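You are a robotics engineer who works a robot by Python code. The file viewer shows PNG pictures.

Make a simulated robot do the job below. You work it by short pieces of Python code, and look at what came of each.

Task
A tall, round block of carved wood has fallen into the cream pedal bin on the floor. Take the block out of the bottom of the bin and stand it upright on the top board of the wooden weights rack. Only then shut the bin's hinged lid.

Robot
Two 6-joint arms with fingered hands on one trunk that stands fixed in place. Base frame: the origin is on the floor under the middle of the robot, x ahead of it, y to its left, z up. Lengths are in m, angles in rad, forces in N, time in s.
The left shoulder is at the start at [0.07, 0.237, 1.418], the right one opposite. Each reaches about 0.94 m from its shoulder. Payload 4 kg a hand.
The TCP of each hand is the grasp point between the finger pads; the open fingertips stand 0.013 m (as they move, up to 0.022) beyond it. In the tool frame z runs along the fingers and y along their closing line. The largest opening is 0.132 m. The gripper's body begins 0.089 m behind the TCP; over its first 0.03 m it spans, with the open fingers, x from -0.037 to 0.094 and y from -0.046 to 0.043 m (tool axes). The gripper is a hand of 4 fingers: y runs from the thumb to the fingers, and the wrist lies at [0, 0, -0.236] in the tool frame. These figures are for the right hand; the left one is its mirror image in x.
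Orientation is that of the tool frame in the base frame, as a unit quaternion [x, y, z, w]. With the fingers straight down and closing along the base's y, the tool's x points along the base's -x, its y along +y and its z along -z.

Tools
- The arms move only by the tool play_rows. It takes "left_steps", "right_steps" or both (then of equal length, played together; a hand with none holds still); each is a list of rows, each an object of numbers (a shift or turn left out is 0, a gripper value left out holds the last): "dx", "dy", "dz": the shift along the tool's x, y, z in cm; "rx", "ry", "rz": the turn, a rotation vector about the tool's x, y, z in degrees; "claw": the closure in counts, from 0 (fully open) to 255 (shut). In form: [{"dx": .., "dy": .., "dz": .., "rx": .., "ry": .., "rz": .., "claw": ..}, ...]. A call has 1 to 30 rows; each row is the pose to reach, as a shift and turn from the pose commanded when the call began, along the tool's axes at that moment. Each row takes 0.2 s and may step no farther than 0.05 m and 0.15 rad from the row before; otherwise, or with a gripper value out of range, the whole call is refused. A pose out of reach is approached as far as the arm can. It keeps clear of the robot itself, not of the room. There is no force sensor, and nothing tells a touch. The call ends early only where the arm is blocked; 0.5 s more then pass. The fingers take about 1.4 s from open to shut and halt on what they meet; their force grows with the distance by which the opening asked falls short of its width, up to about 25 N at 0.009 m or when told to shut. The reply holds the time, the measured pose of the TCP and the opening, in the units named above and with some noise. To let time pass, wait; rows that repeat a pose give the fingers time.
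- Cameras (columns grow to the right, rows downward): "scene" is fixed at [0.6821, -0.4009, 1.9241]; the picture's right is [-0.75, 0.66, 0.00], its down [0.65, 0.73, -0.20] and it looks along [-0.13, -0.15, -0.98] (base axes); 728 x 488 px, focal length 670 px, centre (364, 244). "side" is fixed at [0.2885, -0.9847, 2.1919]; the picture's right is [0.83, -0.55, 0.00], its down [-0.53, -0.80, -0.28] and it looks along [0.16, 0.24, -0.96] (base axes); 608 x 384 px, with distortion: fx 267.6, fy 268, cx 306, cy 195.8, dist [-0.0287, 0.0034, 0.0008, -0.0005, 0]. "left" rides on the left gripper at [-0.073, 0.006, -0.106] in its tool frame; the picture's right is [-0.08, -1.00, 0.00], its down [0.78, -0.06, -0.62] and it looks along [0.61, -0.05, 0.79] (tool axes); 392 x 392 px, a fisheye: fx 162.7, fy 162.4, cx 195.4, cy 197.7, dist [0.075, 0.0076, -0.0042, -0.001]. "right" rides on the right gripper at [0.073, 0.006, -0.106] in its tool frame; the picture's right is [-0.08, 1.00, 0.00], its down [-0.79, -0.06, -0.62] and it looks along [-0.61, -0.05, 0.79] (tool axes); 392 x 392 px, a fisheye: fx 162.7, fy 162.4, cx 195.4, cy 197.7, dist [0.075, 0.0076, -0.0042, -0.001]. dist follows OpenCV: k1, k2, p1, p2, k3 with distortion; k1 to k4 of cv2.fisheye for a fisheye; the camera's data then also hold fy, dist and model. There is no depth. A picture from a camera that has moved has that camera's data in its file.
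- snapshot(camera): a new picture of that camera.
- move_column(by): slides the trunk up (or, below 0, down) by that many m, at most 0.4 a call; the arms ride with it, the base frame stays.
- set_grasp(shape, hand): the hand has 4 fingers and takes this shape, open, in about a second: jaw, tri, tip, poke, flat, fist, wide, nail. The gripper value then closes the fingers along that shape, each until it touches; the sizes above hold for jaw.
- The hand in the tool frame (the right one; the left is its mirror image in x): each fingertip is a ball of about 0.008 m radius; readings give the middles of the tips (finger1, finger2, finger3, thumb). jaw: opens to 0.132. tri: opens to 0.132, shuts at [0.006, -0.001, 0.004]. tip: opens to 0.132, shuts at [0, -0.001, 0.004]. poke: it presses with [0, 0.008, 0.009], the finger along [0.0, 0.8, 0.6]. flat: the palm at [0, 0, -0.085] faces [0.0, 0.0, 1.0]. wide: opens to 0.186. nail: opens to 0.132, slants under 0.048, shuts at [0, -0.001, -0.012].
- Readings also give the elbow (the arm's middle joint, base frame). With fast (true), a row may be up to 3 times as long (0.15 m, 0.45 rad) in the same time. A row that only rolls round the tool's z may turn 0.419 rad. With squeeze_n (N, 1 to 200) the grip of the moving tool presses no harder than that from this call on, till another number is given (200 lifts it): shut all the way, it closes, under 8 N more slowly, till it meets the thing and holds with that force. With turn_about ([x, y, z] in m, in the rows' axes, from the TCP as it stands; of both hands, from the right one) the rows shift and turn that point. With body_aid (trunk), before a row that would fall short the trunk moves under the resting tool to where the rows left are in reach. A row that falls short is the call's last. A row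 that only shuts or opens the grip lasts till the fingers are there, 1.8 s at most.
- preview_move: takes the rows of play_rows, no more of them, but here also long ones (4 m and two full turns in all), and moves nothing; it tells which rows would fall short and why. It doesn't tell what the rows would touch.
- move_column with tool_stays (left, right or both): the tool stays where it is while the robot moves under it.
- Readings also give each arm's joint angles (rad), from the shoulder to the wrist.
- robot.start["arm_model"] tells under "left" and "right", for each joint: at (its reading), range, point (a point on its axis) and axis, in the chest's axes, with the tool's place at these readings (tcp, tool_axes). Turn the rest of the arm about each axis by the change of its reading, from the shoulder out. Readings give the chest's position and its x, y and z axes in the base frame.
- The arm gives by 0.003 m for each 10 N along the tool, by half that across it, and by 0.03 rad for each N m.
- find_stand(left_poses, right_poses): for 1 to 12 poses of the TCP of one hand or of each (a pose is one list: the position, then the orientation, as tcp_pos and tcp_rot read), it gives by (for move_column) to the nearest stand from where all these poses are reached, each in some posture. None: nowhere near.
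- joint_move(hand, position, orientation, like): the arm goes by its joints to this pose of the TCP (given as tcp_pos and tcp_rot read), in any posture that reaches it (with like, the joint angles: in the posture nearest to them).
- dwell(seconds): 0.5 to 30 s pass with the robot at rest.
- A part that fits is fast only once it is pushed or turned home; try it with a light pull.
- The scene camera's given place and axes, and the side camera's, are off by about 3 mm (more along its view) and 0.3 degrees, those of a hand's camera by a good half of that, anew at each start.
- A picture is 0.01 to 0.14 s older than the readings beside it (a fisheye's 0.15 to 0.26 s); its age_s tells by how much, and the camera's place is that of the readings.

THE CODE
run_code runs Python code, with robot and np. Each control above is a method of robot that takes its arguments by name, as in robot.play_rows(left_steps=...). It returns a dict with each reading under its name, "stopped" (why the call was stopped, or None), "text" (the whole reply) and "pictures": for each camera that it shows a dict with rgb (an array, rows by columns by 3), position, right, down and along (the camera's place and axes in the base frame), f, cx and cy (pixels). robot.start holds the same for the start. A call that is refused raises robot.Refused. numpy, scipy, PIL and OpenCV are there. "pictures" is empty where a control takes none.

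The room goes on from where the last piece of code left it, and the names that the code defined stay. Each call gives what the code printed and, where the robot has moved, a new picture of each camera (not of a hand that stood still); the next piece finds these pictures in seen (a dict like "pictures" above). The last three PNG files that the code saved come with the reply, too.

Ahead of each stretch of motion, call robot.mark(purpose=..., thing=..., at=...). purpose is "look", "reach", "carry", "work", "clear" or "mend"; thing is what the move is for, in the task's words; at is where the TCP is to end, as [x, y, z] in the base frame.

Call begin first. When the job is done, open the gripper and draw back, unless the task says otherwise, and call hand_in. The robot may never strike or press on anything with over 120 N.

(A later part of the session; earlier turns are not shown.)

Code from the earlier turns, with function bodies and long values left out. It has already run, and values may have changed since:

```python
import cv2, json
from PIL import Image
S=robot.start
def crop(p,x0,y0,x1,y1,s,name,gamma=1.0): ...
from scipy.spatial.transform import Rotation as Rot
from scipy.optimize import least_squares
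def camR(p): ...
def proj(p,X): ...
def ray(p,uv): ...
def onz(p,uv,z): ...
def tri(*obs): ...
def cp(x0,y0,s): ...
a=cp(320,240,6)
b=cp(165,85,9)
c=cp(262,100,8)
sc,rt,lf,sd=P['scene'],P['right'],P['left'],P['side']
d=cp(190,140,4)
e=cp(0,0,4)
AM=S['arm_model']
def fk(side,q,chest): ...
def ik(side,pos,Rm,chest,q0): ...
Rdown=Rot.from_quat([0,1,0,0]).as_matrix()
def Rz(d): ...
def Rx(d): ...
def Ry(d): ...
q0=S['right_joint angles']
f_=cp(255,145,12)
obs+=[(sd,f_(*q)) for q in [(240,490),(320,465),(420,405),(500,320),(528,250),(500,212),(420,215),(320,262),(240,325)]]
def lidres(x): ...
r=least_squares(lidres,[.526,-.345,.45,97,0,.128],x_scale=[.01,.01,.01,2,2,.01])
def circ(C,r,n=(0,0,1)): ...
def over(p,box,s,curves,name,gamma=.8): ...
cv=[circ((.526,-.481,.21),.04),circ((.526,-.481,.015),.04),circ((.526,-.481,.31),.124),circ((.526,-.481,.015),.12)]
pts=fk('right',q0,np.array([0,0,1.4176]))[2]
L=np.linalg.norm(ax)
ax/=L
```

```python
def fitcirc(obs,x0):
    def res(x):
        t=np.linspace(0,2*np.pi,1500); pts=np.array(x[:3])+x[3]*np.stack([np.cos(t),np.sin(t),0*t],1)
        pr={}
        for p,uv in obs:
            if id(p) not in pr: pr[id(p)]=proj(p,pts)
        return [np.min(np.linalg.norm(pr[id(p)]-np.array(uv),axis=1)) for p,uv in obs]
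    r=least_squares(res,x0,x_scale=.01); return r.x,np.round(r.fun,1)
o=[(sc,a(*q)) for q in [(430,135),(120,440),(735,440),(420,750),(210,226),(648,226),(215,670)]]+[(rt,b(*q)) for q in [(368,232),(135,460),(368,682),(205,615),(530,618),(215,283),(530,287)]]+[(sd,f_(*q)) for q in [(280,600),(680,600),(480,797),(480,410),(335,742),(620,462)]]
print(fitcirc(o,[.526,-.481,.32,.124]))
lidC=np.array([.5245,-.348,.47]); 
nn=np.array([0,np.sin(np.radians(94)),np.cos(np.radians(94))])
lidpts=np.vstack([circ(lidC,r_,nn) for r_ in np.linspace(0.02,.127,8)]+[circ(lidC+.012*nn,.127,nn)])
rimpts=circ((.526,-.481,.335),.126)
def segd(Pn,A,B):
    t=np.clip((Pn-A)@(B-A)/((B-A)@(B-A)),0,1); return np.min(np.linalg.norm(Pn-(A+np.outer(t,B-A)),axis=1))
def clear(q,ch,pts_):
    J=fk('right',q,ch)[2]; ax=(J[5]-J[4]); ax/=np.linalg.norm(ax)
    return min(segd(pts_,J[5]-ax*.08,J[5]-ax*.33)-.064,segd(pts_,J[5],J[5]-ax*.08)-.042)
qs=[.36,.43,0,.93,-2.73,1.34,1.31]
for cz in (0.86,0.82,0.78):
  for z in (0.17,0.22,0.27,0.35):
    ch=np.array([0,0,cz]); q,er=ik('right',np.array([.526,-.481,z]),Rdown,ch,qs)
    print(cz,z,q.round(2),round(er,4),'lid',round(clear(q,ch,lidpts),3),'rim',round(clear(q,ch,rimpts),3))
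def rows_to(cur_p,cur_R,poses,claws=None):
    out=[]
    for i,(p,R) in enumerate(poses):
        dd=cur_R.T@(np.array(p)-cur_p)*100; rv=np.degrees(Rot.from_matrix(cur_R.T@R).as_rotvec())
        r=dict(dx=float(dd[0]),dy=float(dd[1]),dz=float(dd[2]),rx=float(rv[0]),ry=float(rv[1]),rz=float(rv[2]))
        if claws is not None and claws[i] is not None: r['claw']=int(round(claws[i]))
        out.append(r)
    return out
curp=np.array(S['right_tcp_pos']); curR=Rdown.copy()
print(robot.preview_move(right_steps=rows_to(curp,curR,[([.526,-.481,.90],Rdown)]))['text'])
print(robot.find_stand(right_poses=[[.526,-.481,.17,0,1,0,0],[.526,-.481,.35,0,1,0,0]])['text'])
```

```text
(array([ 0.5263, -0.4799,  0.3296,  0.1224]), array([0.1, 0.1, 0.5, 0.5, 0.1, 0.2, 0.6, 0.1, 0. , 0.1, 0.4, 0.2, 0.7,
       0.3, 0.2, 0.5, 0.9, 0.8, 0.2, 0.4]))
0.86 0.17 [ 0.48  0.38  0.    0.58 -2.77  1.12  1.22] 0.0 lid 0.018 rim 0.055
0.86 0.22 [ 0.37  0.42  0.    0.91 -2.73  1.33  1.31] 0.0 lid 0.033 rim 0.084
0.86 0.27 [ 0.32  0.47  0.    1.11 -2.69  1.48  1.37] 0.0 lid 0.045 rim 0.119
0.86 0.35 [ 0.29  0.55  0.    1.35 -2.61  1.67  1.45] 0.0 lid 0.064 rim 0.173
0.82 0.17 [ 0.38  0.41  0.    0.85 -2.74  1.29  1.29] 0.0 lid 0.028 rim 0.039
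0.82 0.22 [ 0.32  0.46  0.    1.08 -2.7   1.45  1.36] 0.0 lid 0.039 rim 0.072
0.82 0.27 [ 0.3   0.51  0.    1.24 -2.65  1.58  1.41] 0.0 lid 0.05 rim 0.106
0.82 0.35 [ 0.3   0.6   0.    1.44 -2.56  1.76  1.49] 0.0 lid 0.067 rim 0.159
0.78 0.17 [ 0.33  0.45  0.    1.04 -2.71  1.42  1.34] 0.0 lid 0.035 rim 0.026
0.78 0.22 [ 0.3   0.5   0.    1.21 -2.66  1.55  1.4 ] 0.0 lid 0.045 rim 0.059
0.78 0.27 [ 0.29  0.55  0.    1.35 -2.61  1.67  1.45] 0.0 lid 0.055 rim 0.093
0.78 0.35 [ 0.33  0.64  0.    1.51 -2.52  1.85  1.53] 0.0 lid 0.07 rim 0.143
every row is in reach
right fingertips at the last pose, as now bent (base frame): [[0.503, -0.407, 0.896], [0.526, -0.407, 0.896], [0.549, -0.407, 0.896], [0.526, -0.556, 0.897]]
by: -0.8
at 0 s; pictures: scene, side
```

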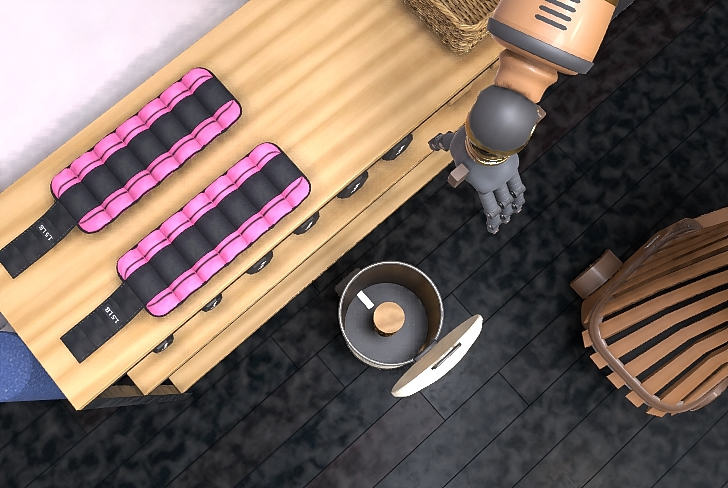

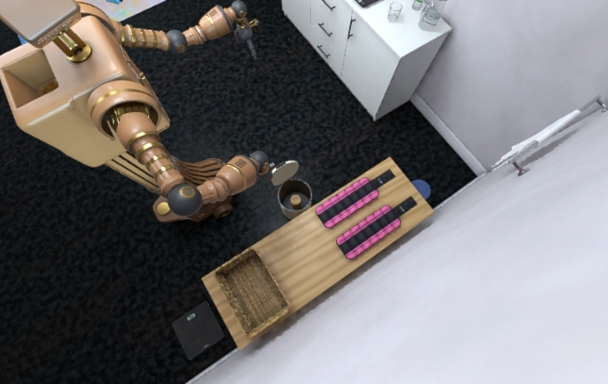

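```python
for z in (.90,.85,.80,.78,.76):
    print(z,robot.preview_move(right_steps=rows_to(curp,curR,[([.526,-.481,z],Rdown)]))['text'])
for z in (.17,.19,.25,.35):
    print(z,robot.find_stand(right_poses=[[.526,-.481,z,0,1,0,0]])['text'])
for yaw in (-30,30):
    print(yaw,robot.find_stand(right_poses=[[.526,-.481,.17,*Rot.from_matrix(Rz(yaw)@Rdown).as_quat()]])['text'])
```

```text
0.9 every row is in reach
right fingertips at the last pose, as now bent (base frame): [[0.503, -0.407, 0.896], [0.526, -0.407, 0.896], [0.549, -0.407, 0.896], [0.526, -0.556, 0.897]]
0.85 every row is in reach
right fingertips at the last pose, as now bent (base frame): [[0.503, -0.407, 0.846], [0.526, -0.407, 0.846], [0.549, -0.407, 0.846], [0.526, -0.556, 0.847]]
0.8 every row is in reach
right fingertips at the last pose, as now bent (base frame): [[0.503, -0.407, 0.796], [0.526, -0.407, 0.796], [0.549, -0.407, 0.796], [0.526, -0.556, 0.797]]
0.78 every row is in reach
right fingertips at the last pose, as now bent (base frame): [[0.503, -0.407, 0.776], [0.526, -0.407, 0.776], [0.549, -0.407, 0.776], [0.526, -0.556, 0.777]]
0.76 every row is in reach
right fingertips at the last pose, as now bent (base frame): [[0.503, -0.407, 0.756], [0.526, -0.407, 0.756], [0.549, -0.407, 0.756], [0.526, -0.556, 0.757]]
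0.17 by: -0.8
0.19 by: -0.8
0.25 by: -0.7
0.35 by: -0.6
-30 by: -0.8
30 by: -0.8
at 0 s; pictures: scene, side
```

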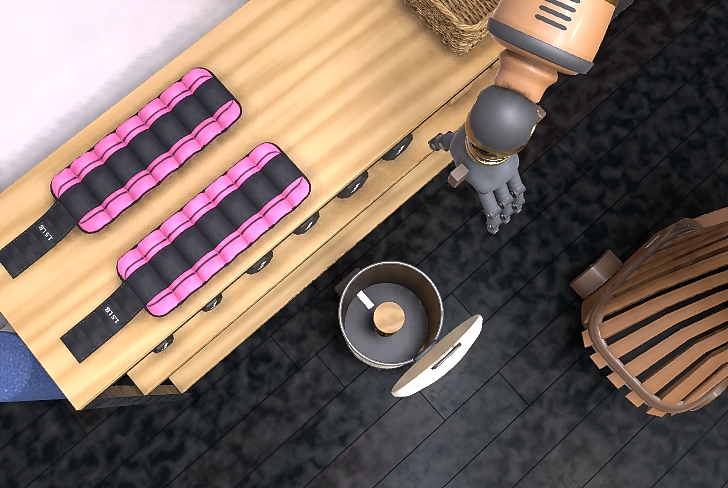

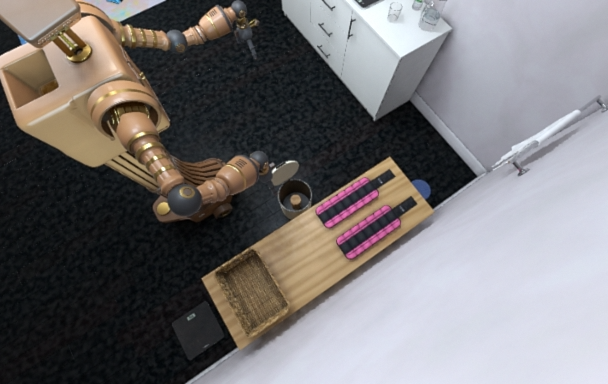

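```python
from scipy.spatial.transform import Slerp
def show(r):
    print('stopped',r['stopped'],'t',r['clock'],'tcp',r['right_tcp_pos'],r['right_tcp_rot'],'gap',r['right_finger_gap'],'\n q',r['right_joint angles'],'elbow',r['right_elbow'],'chest',r['chest position'],'left',r['left_tcp_pos'])
def ease(n):
    t=np.arange(1,n+1)/n; return 0.5*t+0.5*(3*t*t-2*t**3)
def line(p0,R0,p1,R1,n):
    sl=Slerp([0,1],Rot.from_matrix([R0,R1]))
    return [(np.array(p0)+(np.array(p1)-np.array(p0))*s,sl(min(s,1)).as_matrix()) for s in ease(n)]
def play(poses,claws=None,**kw):
    global curp,curR,last
    r=robot.play_rows(right_steps=rows_to(curp,curR,poses,claws),**kw)
    curp=np.array(poses[-1][0],float); curR=poses[-1][1]; last=r; show(r)
    if r['stopped'] or np.linalg.norm(curp-np.array(r['right_tcp_pos']))>.006: print(r['text'])
    return r
def column(by,**kw):
    global curp,last
    z0=last['chest position'][2]
    r=robot.move_column(by=by,**kw); last=r; show(r)
    if not kw: curp=curp+[0,0,r['chest position'][2]-z0]
    if r['stopped']: print(r['text'])
    return r
robot.mark(purpose='reach',thing='round block of carved wood',at=[.526,-.481,.17])
r=play(line(curp,curR,[.526,-.481,.94],Rdown,5))
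print(r['text'])
```

```text
stopped None t 1.9 tcp [0.5251, -0.4807, 0.9384] [0.0, 1.0, 0.001, -0.002] gap 0.1318 
 q [0.295, 0.59, 0.0, 1.424, -2.569, 1.747, 1.487] elbow [0.1888, -0.4357, 1.1426] chest [0.0001, 0.0007, 1.4182] left [0.6991, 0.2362, 0.9731]
clock: 1.9
left_tcp_pos: [0.6991, 0.2362, 0.9731]
left_tcp_rot: [0.0, 1.0, -0.001, 0.0]
left_finger_gap: 0.1317
left_shape: jaw
left_fingertips: [[-0.0229, 0.0738, 0.0052], [0.0001, 0.0735, 0.0054], [0.0235, 0.0739, 0.0041], [-0.0003, -0.0764, 0.0043]]
left_joint angles: [0.833, 0.0, 0.0, 0.855, 0.0, -1.688, 1.571]
left_elbow: [0.3535, 0.2382, 1.1996]
right_tcp_pos: [0.5251, -0.4807, 0.9384]
right_tcp_rot: [0.0, 1.0, 0.001, -0.002]
right_finger_gap: 0.1318
right_shape: jaw
right_fingertips: [[0.0228, 0.0744, 0.0042], [-0.0001, 0.0739, 0.005], [-0.0233, 0.0744, 0.0046], [-0.0006, -0.0749, 0.003]]
right_joint angles: [0.295, 0.59, 0.0, 1.424, -2.569, 1.747, 1.487]
right_elbow: [0.1888, -0.4357, 1.1426]
right joints allow a turn about the tool's z of: [1.396, -4.363]
trunk travel left (down, up): [-0.9, 0.04]
chest position: [0.0001, 0.0007, 1.4182]
chest axes: [[1.0, -0.0003, -0.0006], [0.0003, 1.0, 0.0], [0.0006, 0.0, 1.0]]
at 2 s; pictures: scene, right, side
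```

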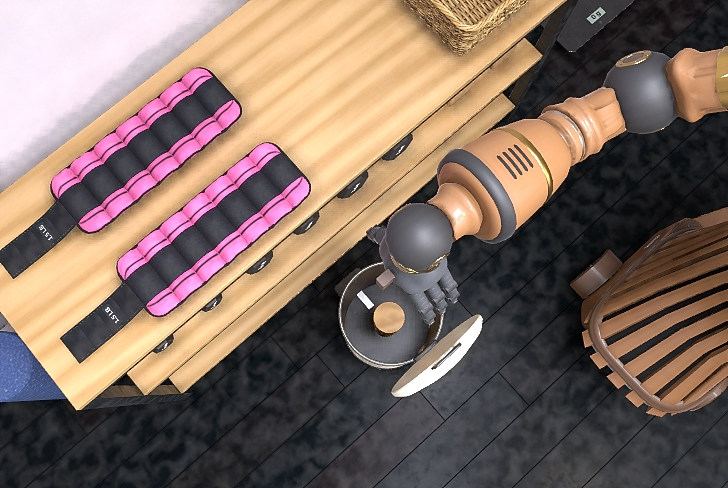

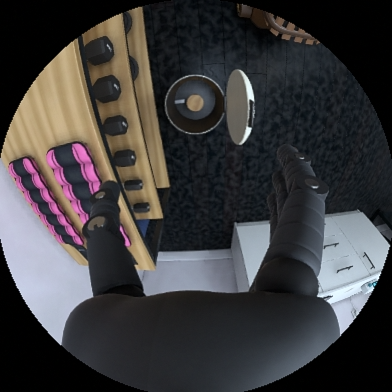

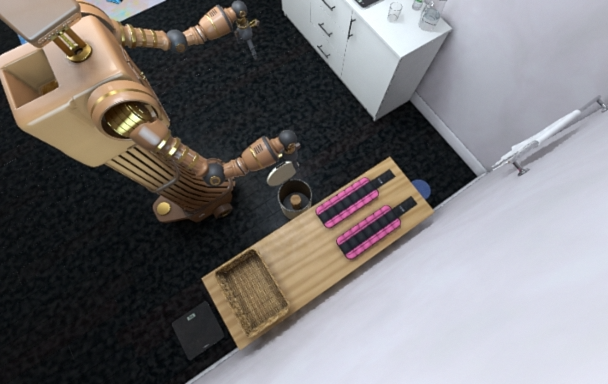

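```python
V=[dict(seen)]
r=column(-0.31)
p1=robot.snapshot(camera='right')['pictures']['right']
cv=[circ((.526,-.481,.21),.04),circ((.526,-.480,.33),.1224),circ(lidC,.126,nn)]
over(p1,(130,30,330,230),5,cv,'a.png',.7)
```

```text
stopped None t 6.2 tcp [0.5238, -0.4803, 0.628] [0.0, 1.0, 0.001, 0.0] gap 0.1318 
 q [0.29, 0.595, 0.0, 1.429, -2.564, 1.744, 1.492] elbow [0.1832, -0.4362, 0.8293] chest [-0.0002, -0.0006, 1.108] left [0.6966, 0.237, 0.6638]
at 6 s; pictures: scene, right, left, side, a.png
```

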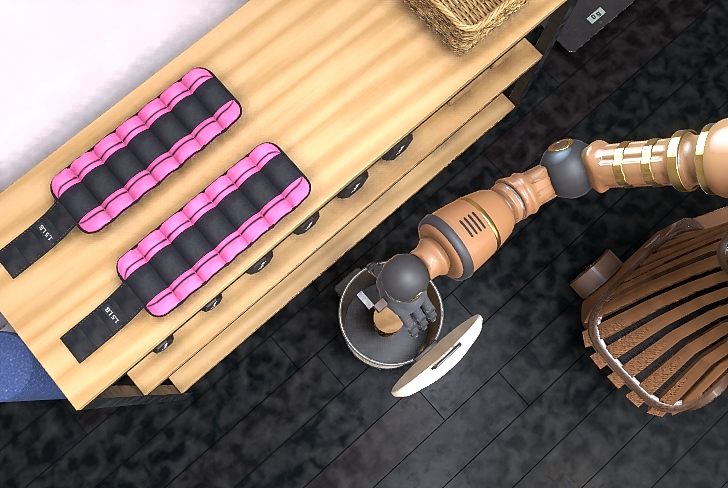

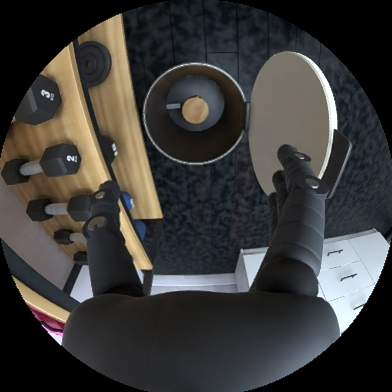

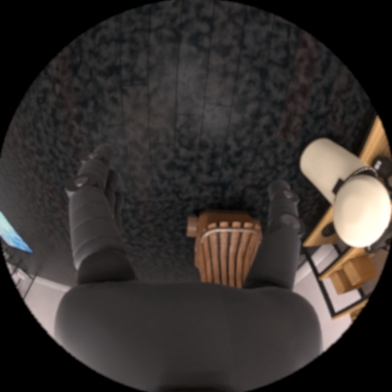

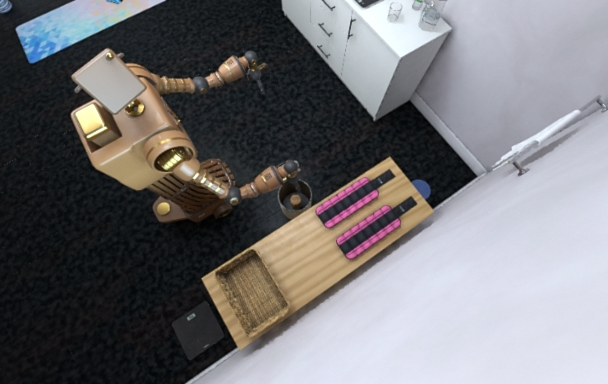

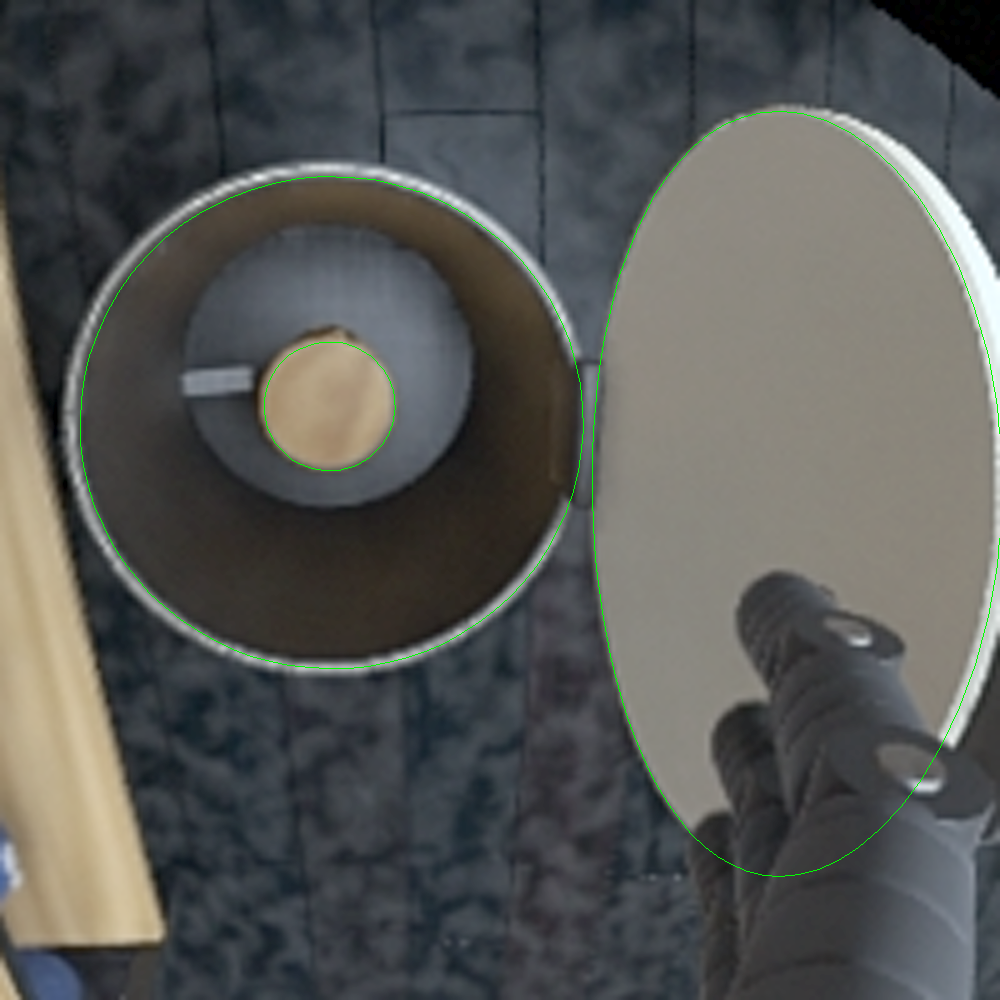

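```python
V.append(dict(seen)); V[1]['right']=p1
g=cp(130,30,5)
o2=o+[(p1,g(*q)) for q in [(320,168),(72,420),(330,672),(140,245),(510,240),(140,595),(510,595)]]
print(fitcirc(o2,[.526,-.481,.33,.124]))
ob=[(sc,a(*q)) for q in [(320,464),(510,464),(414,370),(414,558)]]+[(rt,b(*q)) for q in [(288,410),(430,410),(358,343),(358,479)]]+[(p1,g(*q)) for q in [(260,403),(395,403),(328,336),(328,471)]]+[(sd,f_(*q)) for q in [(424,657),(554,657),(488,592),(488,720)]]
print(fitcirc(ob,[.526,-.481,.21,.04]))
crop(p1,270,90,392,230,7,'a.png',.6)
crop(V[1]['left'],290,125,392,260,7,'b.png',.8)
crop(V[0]['right'],150,55,270,160,8,'c.png',.7)
```

```text
(array([ 0.5252, -0.4807,  0.3347,  0.1229]), array([1. , 0.1, 1.1, 0.1, 0.8, 0.8, 1. , 0.1, 0.4, 0.4, 0.8, 0.4, 0.4,
       0.2, 0. , 0.5, 1. , 0.6, 0.4, 0.3, 0.8, 0.5, 0.1, 1.4, 0.7, 0.8,
       0.6]))
(array([ 0.5253, -0.4815,  0.214 ,  0.0408]), array([0.3, 0.6, 0.4, 0.3, 0. , 0.4, 0.2, 0. , 0.2, 0.1, 0.7, 0.2, 0.4,
       0.1, 0.9, 0.5]))
at 6 s; pictures: a.png, b.png, c.png
```

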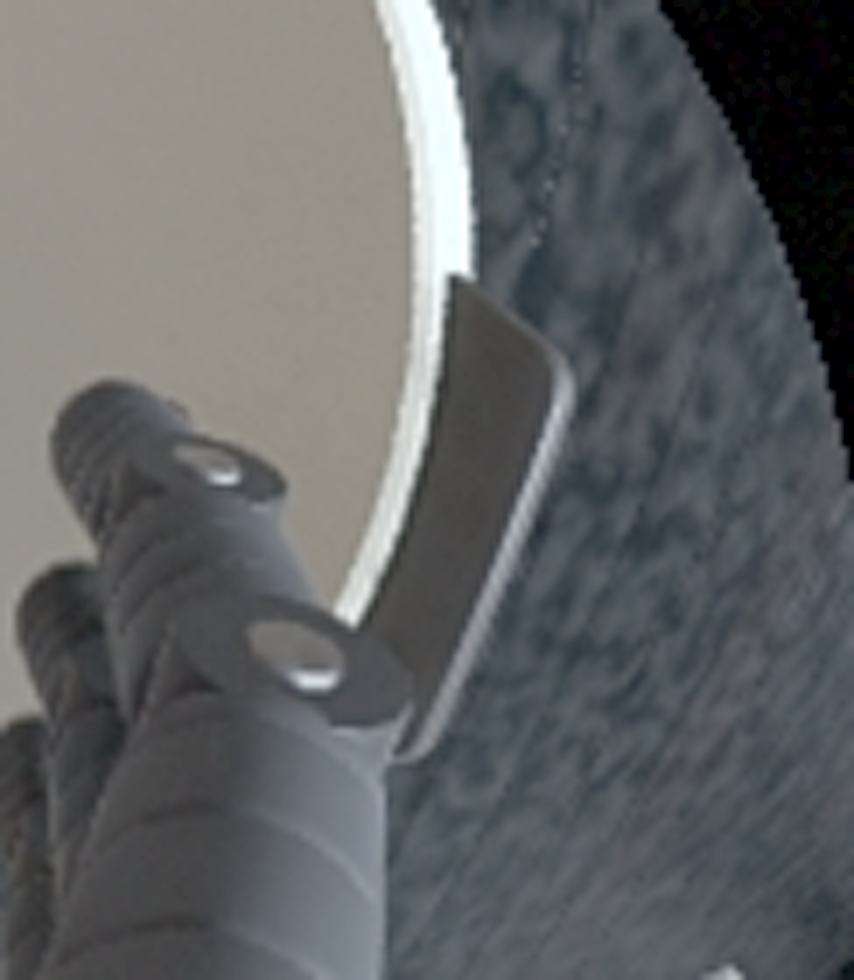

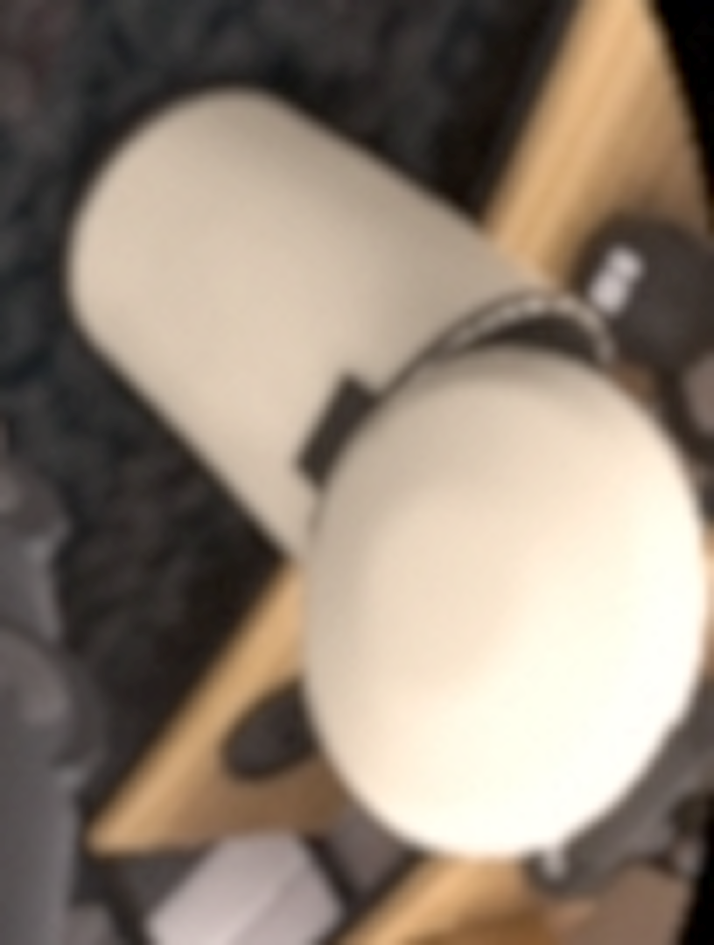

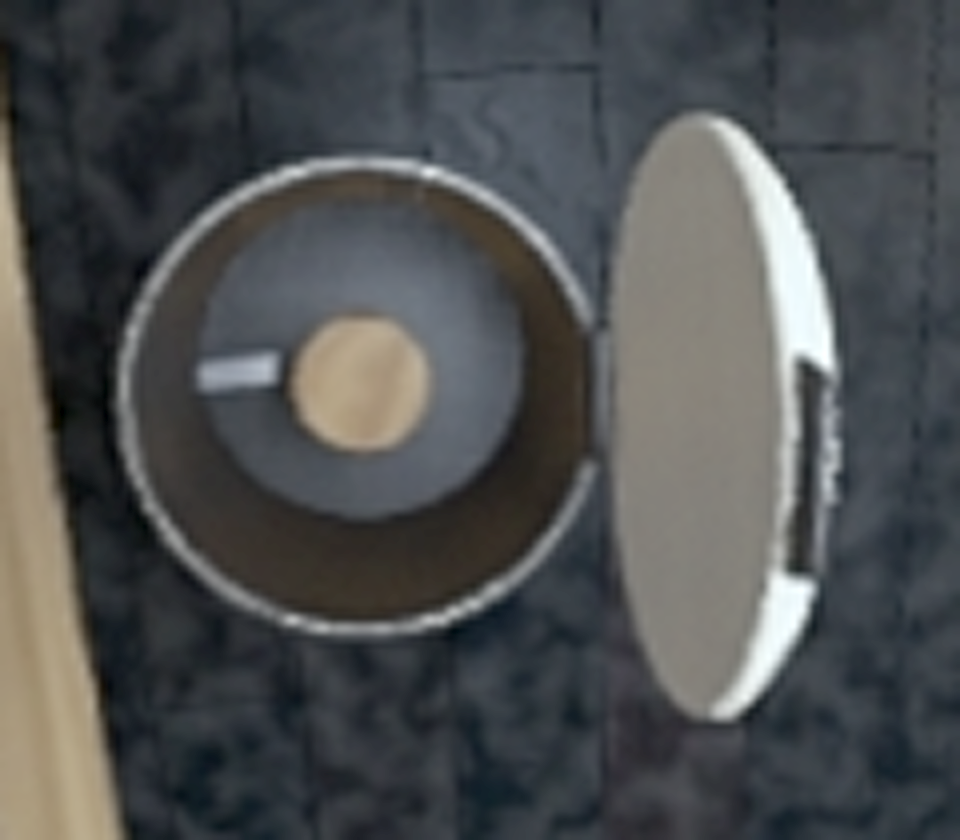

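```python
r=column(-0.29)
p2=robot.snapshot(camera='right')['pictures']['right']
cv=[circ((.5253,-.4815,.214),.0408),circ((.5252,-.4807,.335),.1229)]
over(p2,(60,0,340,280),4,cv,'a.png',.7)
```

```text
stopped None t 10.3 tcp [0.5245, -0.4823, 0.3392] [0.0, 1.0, 0.001, 0.0] gap 0.1318 
 q [0.293, 0.595, 0.0, 1.429, -2.564, 1.745, 1.492] elbow [0.1874, -0.4392, 0.5412] chest [0.0011, 0.0007, 0.8166] left [0.6987, 0.236, 0.3721]
at 10 s; pictures: scene, right, left, side, a.png
```

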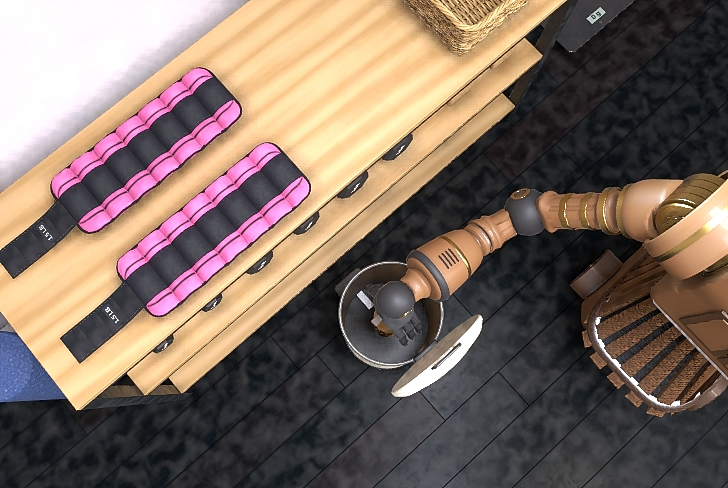

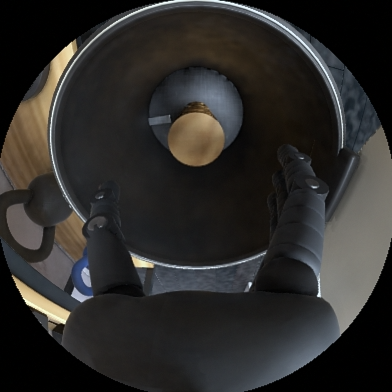

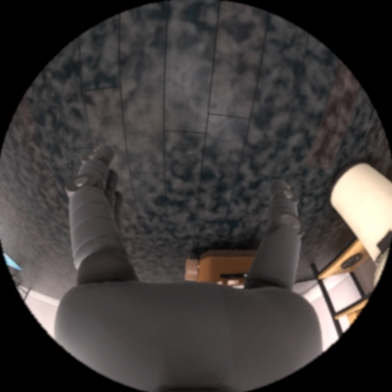

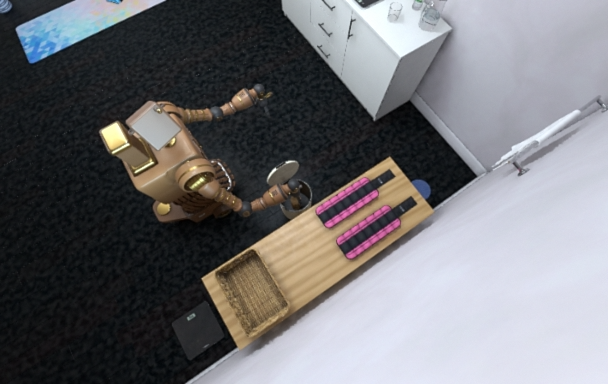

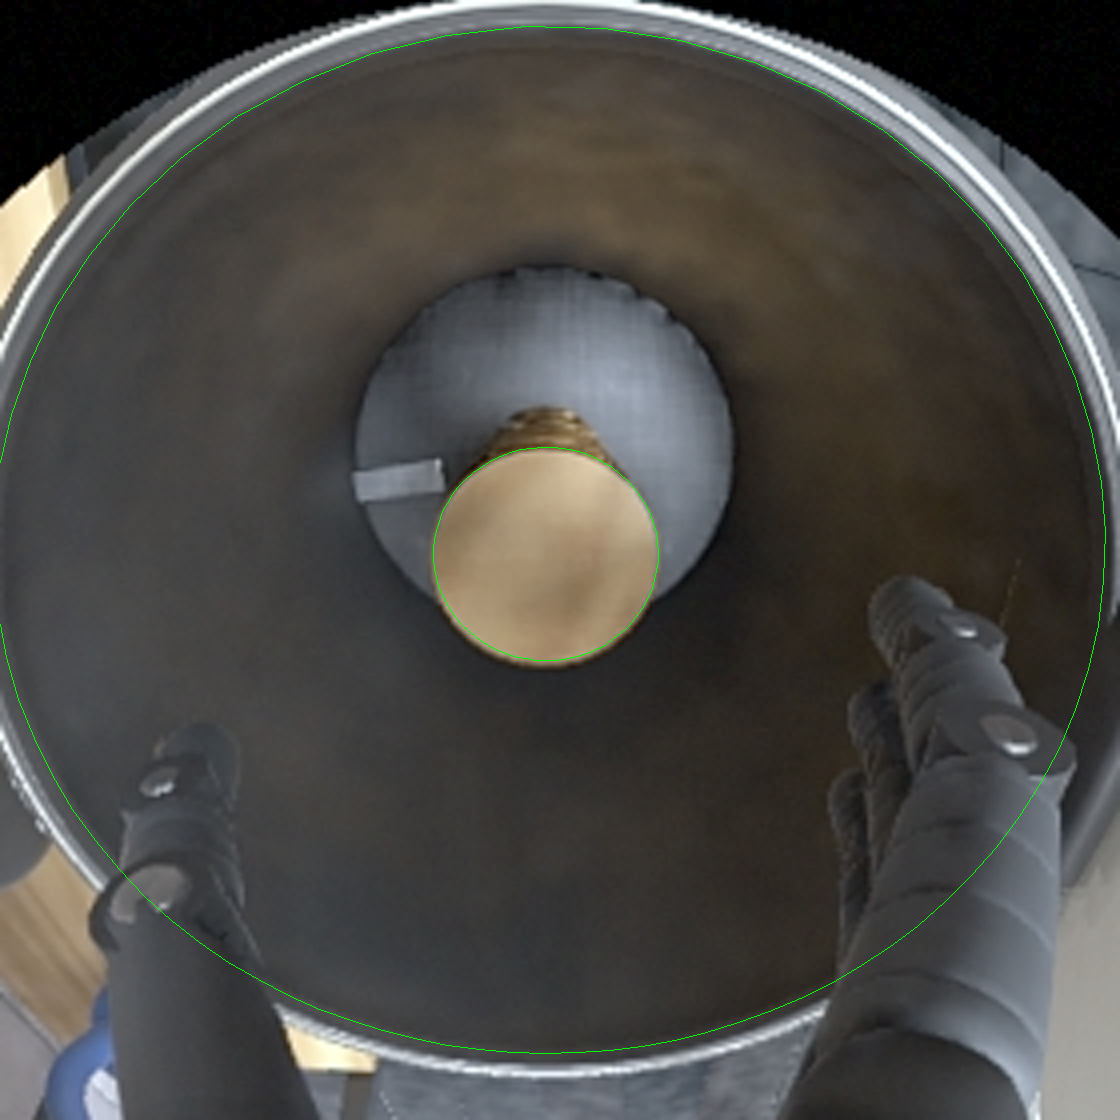

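```python
V.append(dict(seen)); V[2]['right']=p2
h=cp(60,0,4)
o3=[(rt,b(*q)) for q in [(368,232),(135,460),(368,682),(205,615),(530,618),(215,283),(530,287)]]+[(p1,g(*q)) for q in [(320,168),(72,420),(330,672),(140,245),(510,240),(140,595),(510,595)]]+[(p2,h(*q)) for q in [(560,3),(550,1073),(130,165),(990,185),(60,845),(800,1015)]]
print(fitcirc(o3,[.526,-.481,.34,.124]))
ob2=ob+[(p2,h(*q)) for q in [(432,555),(659,555),(546,448),(546,665)]]
print(fitcirc(ob2,[.526,-.481,.21,.04]))
tp=np.array(last['right_tcp_pos']); tR=Rot.from_quat(last['right_tcp_rot']).as_matrix()
def intool(p,uv,x):
    o_=tR.T@(p['position']-tp); d_=tR.T@ray(p,uv); return o_+d_*(x-o_[0])/d_[0]
print('f1 tip',intool(p2,h(905,610),.023),'dist joint',intool(p2,h(963,628),.033),'mid joint',intool(p2,h(1013,740),.034))
print('thumb tip',intool(p2,h(200,760),0),intool(p2,h(160,783),.011),intool(p2,h(150,890),.012))
print(curp)
```

```text
(array([ 0.5228, -0.4815,  0.3445,  0.1205]), array([0.3, 0.3, 0.4, 0.8, 0.3, 0.7, 0.5, 0.3, 0.2, 0. , 0.6, 0.5, 0.4,
       0.4, 1.2, 0.4, 0.6, 1. , 1.4, 0.8]))
(array([ 0.5254, -0.4815,  0.2172,  0.0408]), array([0.3, 0.7, 0.6, 0.2, 0. , 0.3, 0.3, 0.2, 0.1, 0.1, 0.8, 0.4, 0.3,
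       0.1, 0.8, 0.4, 0. , 0. , 0.1, 0.3]))
f1 tip [0.023  0.0761 0.0118] dist joint [ 0.033   0.0692 -0.0188] mid joint [ 0.034   0.0569 -0.0513]
thumb tip [ 0.     -0.079   0.0075] [ 0.011  -0.0721 -0.0163] [ 0.012  -0.0583 -0.0457]
[ 0.526  -0.481   0.3384]
at 10 s; pictures: none, as the robot has not moved
```

```python
robot.mark(purpose='reach',thing='round block of carved wood',at=[.526,-.481,.183])
r=play(line(curp,curR,[.5262,-.4810,.183],Rdown,6),[8,16,24,32,40,40])
```

```text
stopped None t 12.0 tcp [0.5257, -0.4805, 0.1828] [-0.001, 1.0, 0.001, 0.0] gap 0.1085 
 q [0.358, 0.429, 0.0, 0.935, -2.73, 1.347, 1.312] elbow [0.213, -0.3855, 0.5211] chest [-0.0002, -0.0004, 0.8174] left [0.6989, 0.2363, 0.3745]
at 12 s; pictures: scene, right, side
```

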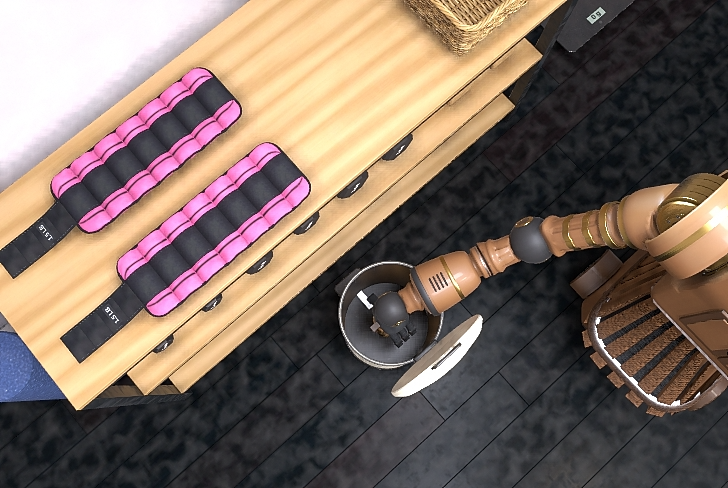

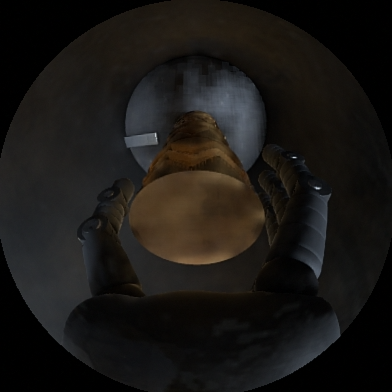

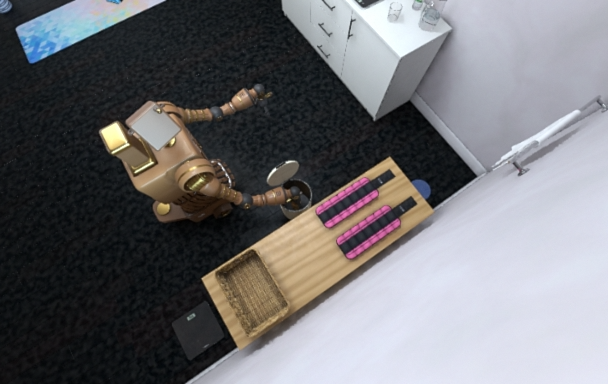

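```python
p3=robot.snapshot(camera='right')['pictures']['right']
cv=[circ((.5254,-.4815,.216),.0408),circ((.5254,-.4815,.016),.0408),circ((.5254,-.4815,.016),.118)]
over(p3,(70,40,340,310),4,cv,'a.png',.55)
```

```text
at 12 s; pictures: a.png
```

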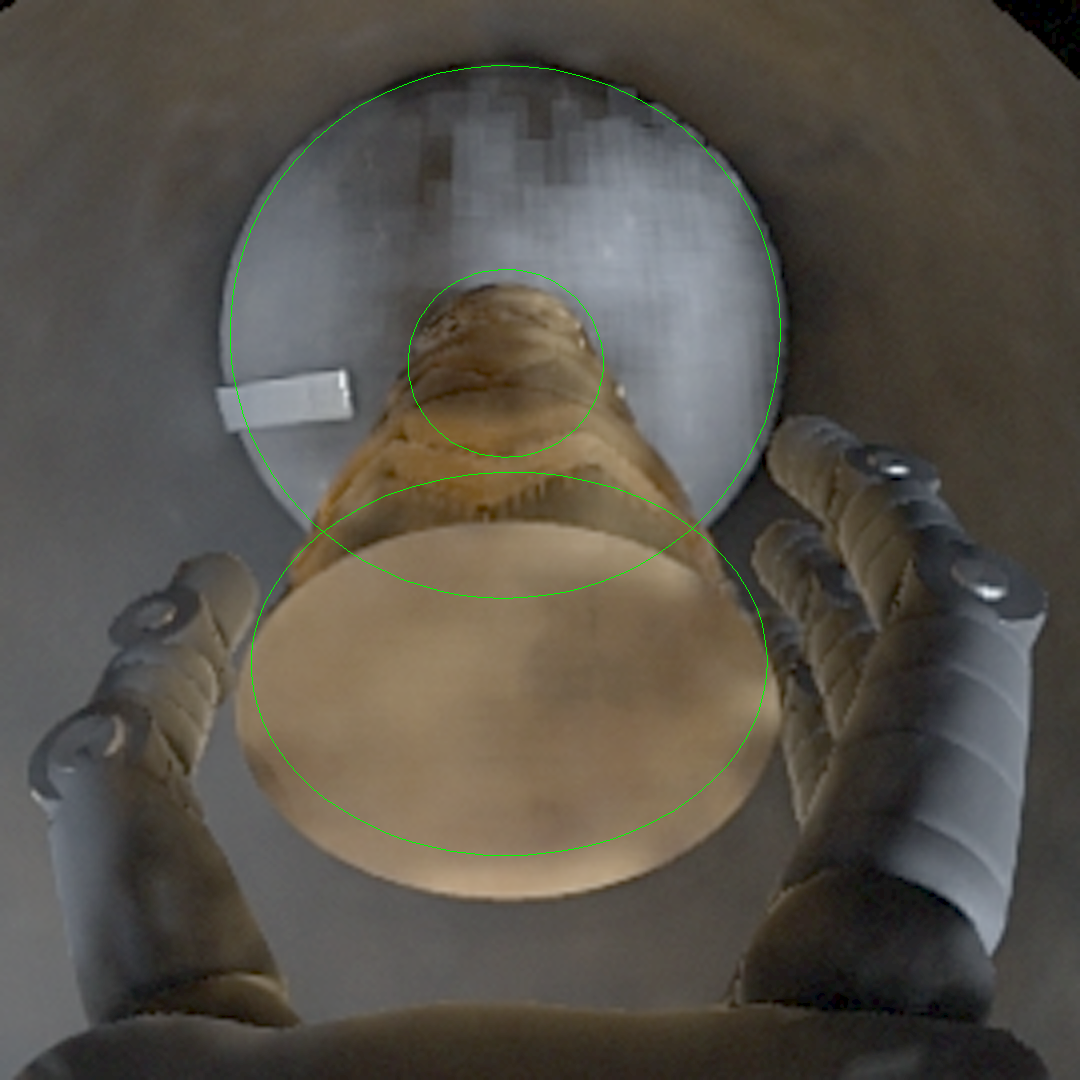

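```python
k=cp(70,40,4)
ob3=[(p2,h(*q)) for q in [(432,555),(659,555),(546,448),(546,665)]]+[(p3,k(*q)) for q in [(236,712),(779,712),(510,520),(510,899),(330,562),(690,565),(330,845),(690,840)]]
print(fitcirc(ob3,[.526,-.481,.225,.04]))
print(fitcirc(ob3+ob,[.526,-.481,.225,.04]))
of=[(p3,k(*q)) for q in [(220,330),(790,330),(505,66),(300,135),(700,135),(290,515),(730,500)]]+[(p2,h(*q)) for q in [(356,440),(734,440),(545,266),(410,315),(680,318),(410,572),(680,580)]]+[(p1,g(*q)) for q in [(185,368),(473,368),(330,225),(330,507)]]+[(sc,a(*q)) for q in [(150,505),(651,505),(400,256)]]
print('floor',fitcirc(of,[.526,-.481,.02,.118]))
print('strip',tri((p3,k(345,372)),(p2,h(440,460)),(p1,g(252,368)),(sc,a(326,390))))
```

```text
(array([ 0.5226, -0.4816,  0.2282,  0.0383]), array([0.3, 0.6, 1.1, 0.1, 0.1, 0.2, 0.8, 0.9, 0.3, 0.1, 0.9, 0.9]))
(array([ 0.5245, -0.4817,  0.2265,  0.0393]), array([0.1, 0.2, 1.6, 1.1, 0.2, 0.2, 0.9, 1.1, 0.2, 0.2, 0.7, 0.8, 1.2,
       0.5, 0.7, 1. , 0.3, 0.5, 0.8, 0.2, 0.3, 0.2, 1.2, 0.3, 0.3, 0.2,
       0.7, 0. ]))
floor (array([ 0.5241, -0.4817,  0.0257,  0.1179]), array([0.1, 0.4, 2.1, 1.2, 0.3, 0.4, 0.1, 0. , 0.5, 0.6, 1.5, 1.2, 1.9,
       0.1, 0.3, 0.2, 0.1, 0.7, 0.7, 0.7, 0.8]))
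strip (array([ 0.5156, -0.5444,  0.0281]), [[0.6, -1.2], [0.3, 0.9], [-0.5, 0.4], [0.6, -0.4]])
at 12 s; pictures: none, as the robot has not moved
```

```python
tp=np.array(last['right_tcp_pos']); tR=Rot.from_quat(last['right_tcp_rot']).as_matrix()
print(last['right_fingertips'])
print('f1 tip',intool(p3,k(810,458),.023),'dist joint',intool(p3,k(890,465),.033),'mid joint',intool(p3,k(982,578),.034))
print('thumb tip',intool(p3,k(218,590),0),intool(p3,k(153,617),.011),intool(p3,k(88,748),.012))
print('thumb inner edge',[intool(p3,k(*q),0) for q in [(258,600),(220,685),(193,775),(230,870),(280,975)]])
print('finger2 inner edge',[intool(p3,k(*q),0) for q in [(753,565),(800,640),(830,735)]])
print('finger1 inner edge',[intool(p3,k(*q),0.023) for q in [(770,460),(830,540),(880,630),(835,760),(790,870)]])
print('block side',[intool(p3,k(*q),0.012) for q in [(290,580),(315,510),(385,415),(720,570),(690,505),(630,415)]])
```

```text
[[0.0233, 0.0632, 0.0039], [-0.0006, 0.0635, 0.0044], [-0.0237, 0.0634, 0.0047], [0.0, -0.0647, 0.0032]]
f1 tip [0.023  0.0599 0.008 ] dist joint [ 0.033   0.0616 -0.0175] mid joint [ 0.034   0.0564 -0.0507]
thumb tip [ 0.     -0.0664  0.0099] [ 0.011  -0.067  -0.0148] [ 0.012  -0.0625 -0.049 ]
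thumb inner edge [array([ 0.    , -0.0547,  0.0045]), array([ 0.    , -0.0539, -0.0225]), array([ 0.    , -0.0514, -0.0439]), array([ 0.    , -0.0394, -0.0611]), array([-0.    , -0.0286, -0.0759])]
finger2 inner edge [array([0.    , 0.0503, 0.0057]), array([ 0.    ,  0.0515, -0.0194]), array([ 0.    ,  0.0483, -0.0424])]
finger1 inner edge [array([0.023 , 0.0513, 0.0073]), array([ 0.023 ,  0.0504, -0.0232]), array([ 0.023 ,  0.0481, -0.0456]), array([ 0.023 ,  0.0336, -0.0656]), array([ 0.023 ,  0.025 , -0.0774])]
block side [array([ 0.012 , -0.0405, -0.0077]), array([ 0.012 , -0.0427,  0.0206]), array([ 0.012 , -0.0364,  0.0814]), array([ 0.012 ,  0.0364, -0.0136]), array([0.012 , 0.0369, 0.0108]), array([0.012 , 0.0337, 0.0657])]
at 12 s; pictures: none, as the robot has not moved
```

```python
r=play([(curp,curR)],[255])
print(r['right_fingertips'])
p4=robot.snapshot(camera='right')['pictures']['right']
crop(p4,70,40,340,310,4,'a.png',.55)
```

```text
stopped None t 14.5 tcp [0.5257, -0.4806, 0.1824] [0.0, 1.0, 0.001, -0.001] gap 0.0666 
 q [0.353, 0.433, 0.0, 0.942, -2.726, 1.347, 1.316] elbow [0.2133, -0.387, 0.5244] chest [0.0011, -0.0006, 0.8173] left [0.6991, 0.2376, 0.3739]
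[[0.0229, 0.0381, 0.0056], [-0.0001, 0.0449, 0.0052], [-0.0229, 0.0376, 0.0051], [-0.0004, -0.0454, 0.0028]]
at 15 s; pictures: scene, right, side, a.png
```

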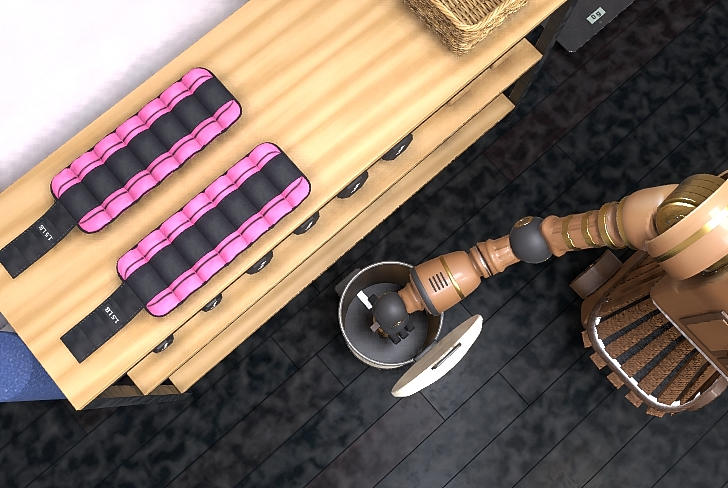

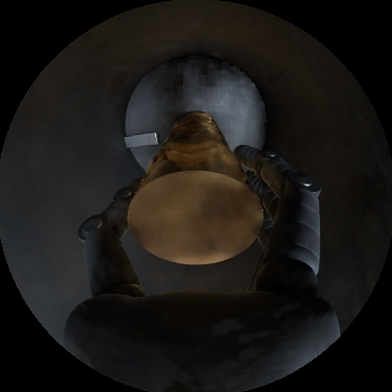

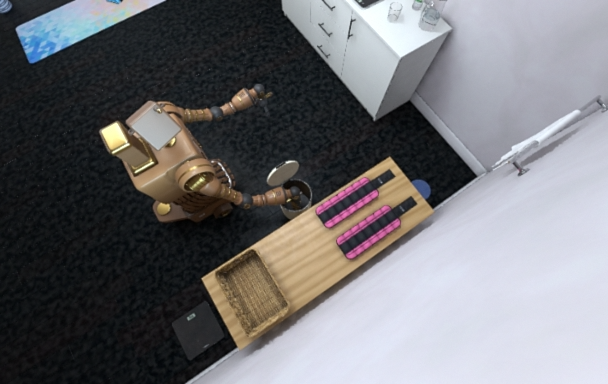

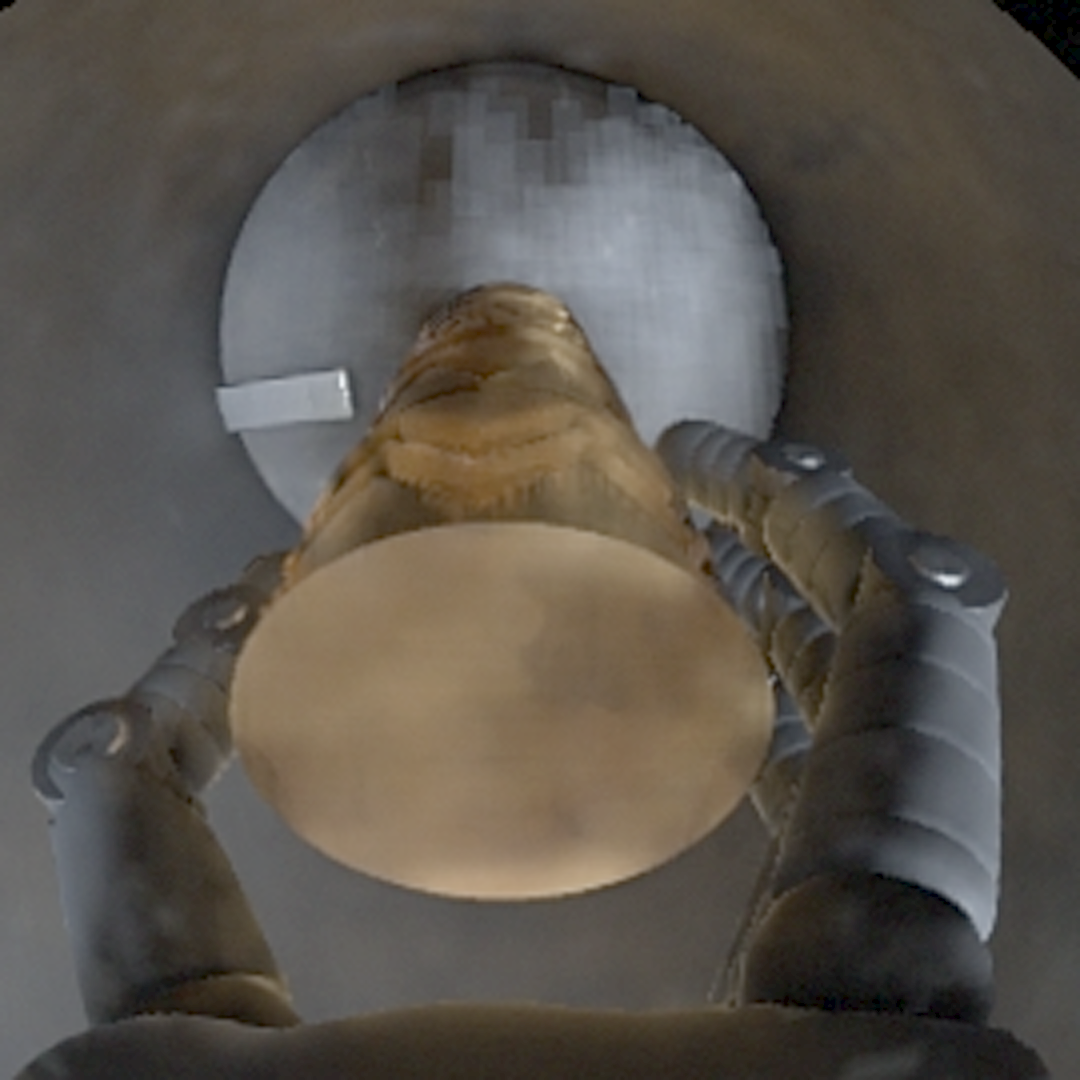

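```python
q=last['right_joint angles']
for z in (.3,.38,.42,.45,.48):
    q,er=ik('right',np.array([.526,-.481,z]),Rdown,np.array([0,0,.817]),q); print(z,q.round(2),round(er,4))
def bez(ctrl,n,e=None):
    ctrl=np.array(ctrl,float); t=np.linspace(0,1,400); from math import comb
    N=len(ctrl)-1; C=sum(comb(N,i)*((1-t)**(N-i)*t**i)[:,None]*ctrl[i] for i in range(N+1))
    s=np.r_[0,np.cumsum(np.linalg.norm(np.diff(C,axis=0),axis=1))]
    e=ease(n) if e is None else e
    return np.stack([np.interp(e*s[-1],s,C[:,j]) for j in range(3)],1),s[-1]
path,L=bez([(.526,-.481,.83),(.50,-.55,.94),(.42,-.68,.96),(.37,-.82,.915)],12); print(L)
q=[.33,.64,0,1.51,-2.52,1.85,1.53]
for p_ in path:
    q,er=ik('right',p_,Rdown,np.array([0,0,1.217]),q); print(p_,q.round(2),round(er,4),fk('right',q,np.array([0,0,1.217]))[2][3])
```

```text
0.3 [ 0.29  0.55  0.    1.33 -2.62  1.66  1.45] 0.0
0.38 [ 0.32  0.63  0.    1.5  -2.52  1.83  1.53] 0.0
0.42 [ 0.35  0.67  0.    1.56 -2.48  1.91  1.56] 0.0
0.45 [ 0.39  0.69  0.    1.59 -2.44  1.97  1.59] 0.0
0.48 [ 0.41  0.73  0.    1.63 -2.38  2.01  1.62] 0.0057
0.4104055738431838
[ 0.5213 -0.4927  0.847 ] [ 0.37  0.73  0.    1.58 -2.41  1.95  1.58] 0.0 [ 0.1952 -0.4748  0.9788]
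[ 0.5136 -0.5102  0.8677] [ 0.37  0.8   0.    1.6  -2.33  1.96  1.59] 0.0 [ 0.1887 -0.4937  0.9957]
[ 0.5023 -0.534   0.8891] [ 0.36  0.9   0.    1.6  -2.24  1.94  1.59] 0.0 [ 0.1769 -0.5168  1.0189]
[ 0.4876 -0.5635  0.9084] [ 0.32  1.02  0.    1.59 -2.12  1.9   1.59] 0.0 [ 0.1591 -0.5416  1.0488]
[ 0.4703 -0.5976  0.9232] [ 0.26  1.16  0.    1.56 -1.99  1.83  1.56] 0.0 [ 0.1371 -0.5646  1.0858]
[ 0.4516 -0.6346  0.9328] [ 0.16  1.31  0.    1.5  -1.84  1.71  1.51] 0.0 [ 0.1149 -0.5827  1.1304]
[ 0.433  -0.6725  0.9371] [-0.05  1.51  0.    1.43 -1.62  1.51  1.43] 0.0 [ 0.0998 -0.5944  1.1946]
[ 0.4155 -0.7097  0.9367] [-0.13  1.57  0.    1.32 -1.54  1.46  1.31] 0.0043 [ 0.1006 -0.595   1.2134]
[ 0.4    -0.7444  0.933 ] [-0.14  1.57  0.    1.2  -1.52  1.45  1.2 ] 0.0043 [ 0.1005 -0.595   1.2129]
[ 0.387  -0.7753  0.9272] [-0.17  1.57  0.    1.11 -1.5   1.42  1.1 ] 0.0006 [ 0.1004 -0.595   1.2121]
[ 0.377  -0.8009  0.9207] [ 0.1   1.41  0.    0.99 -1.76  1.57  1.  ] 0.0 [ 0.1064 -0.5905  1.1639]
[ 0.37  -0.82   0.915] [ 0.25  1.34  0.    0.88 -1.9   1.62  0.9 ] 0.0 [ 0.1199 -0.5855  1.1454]
at 15 s; pictures: none, as the robot has not moved
```

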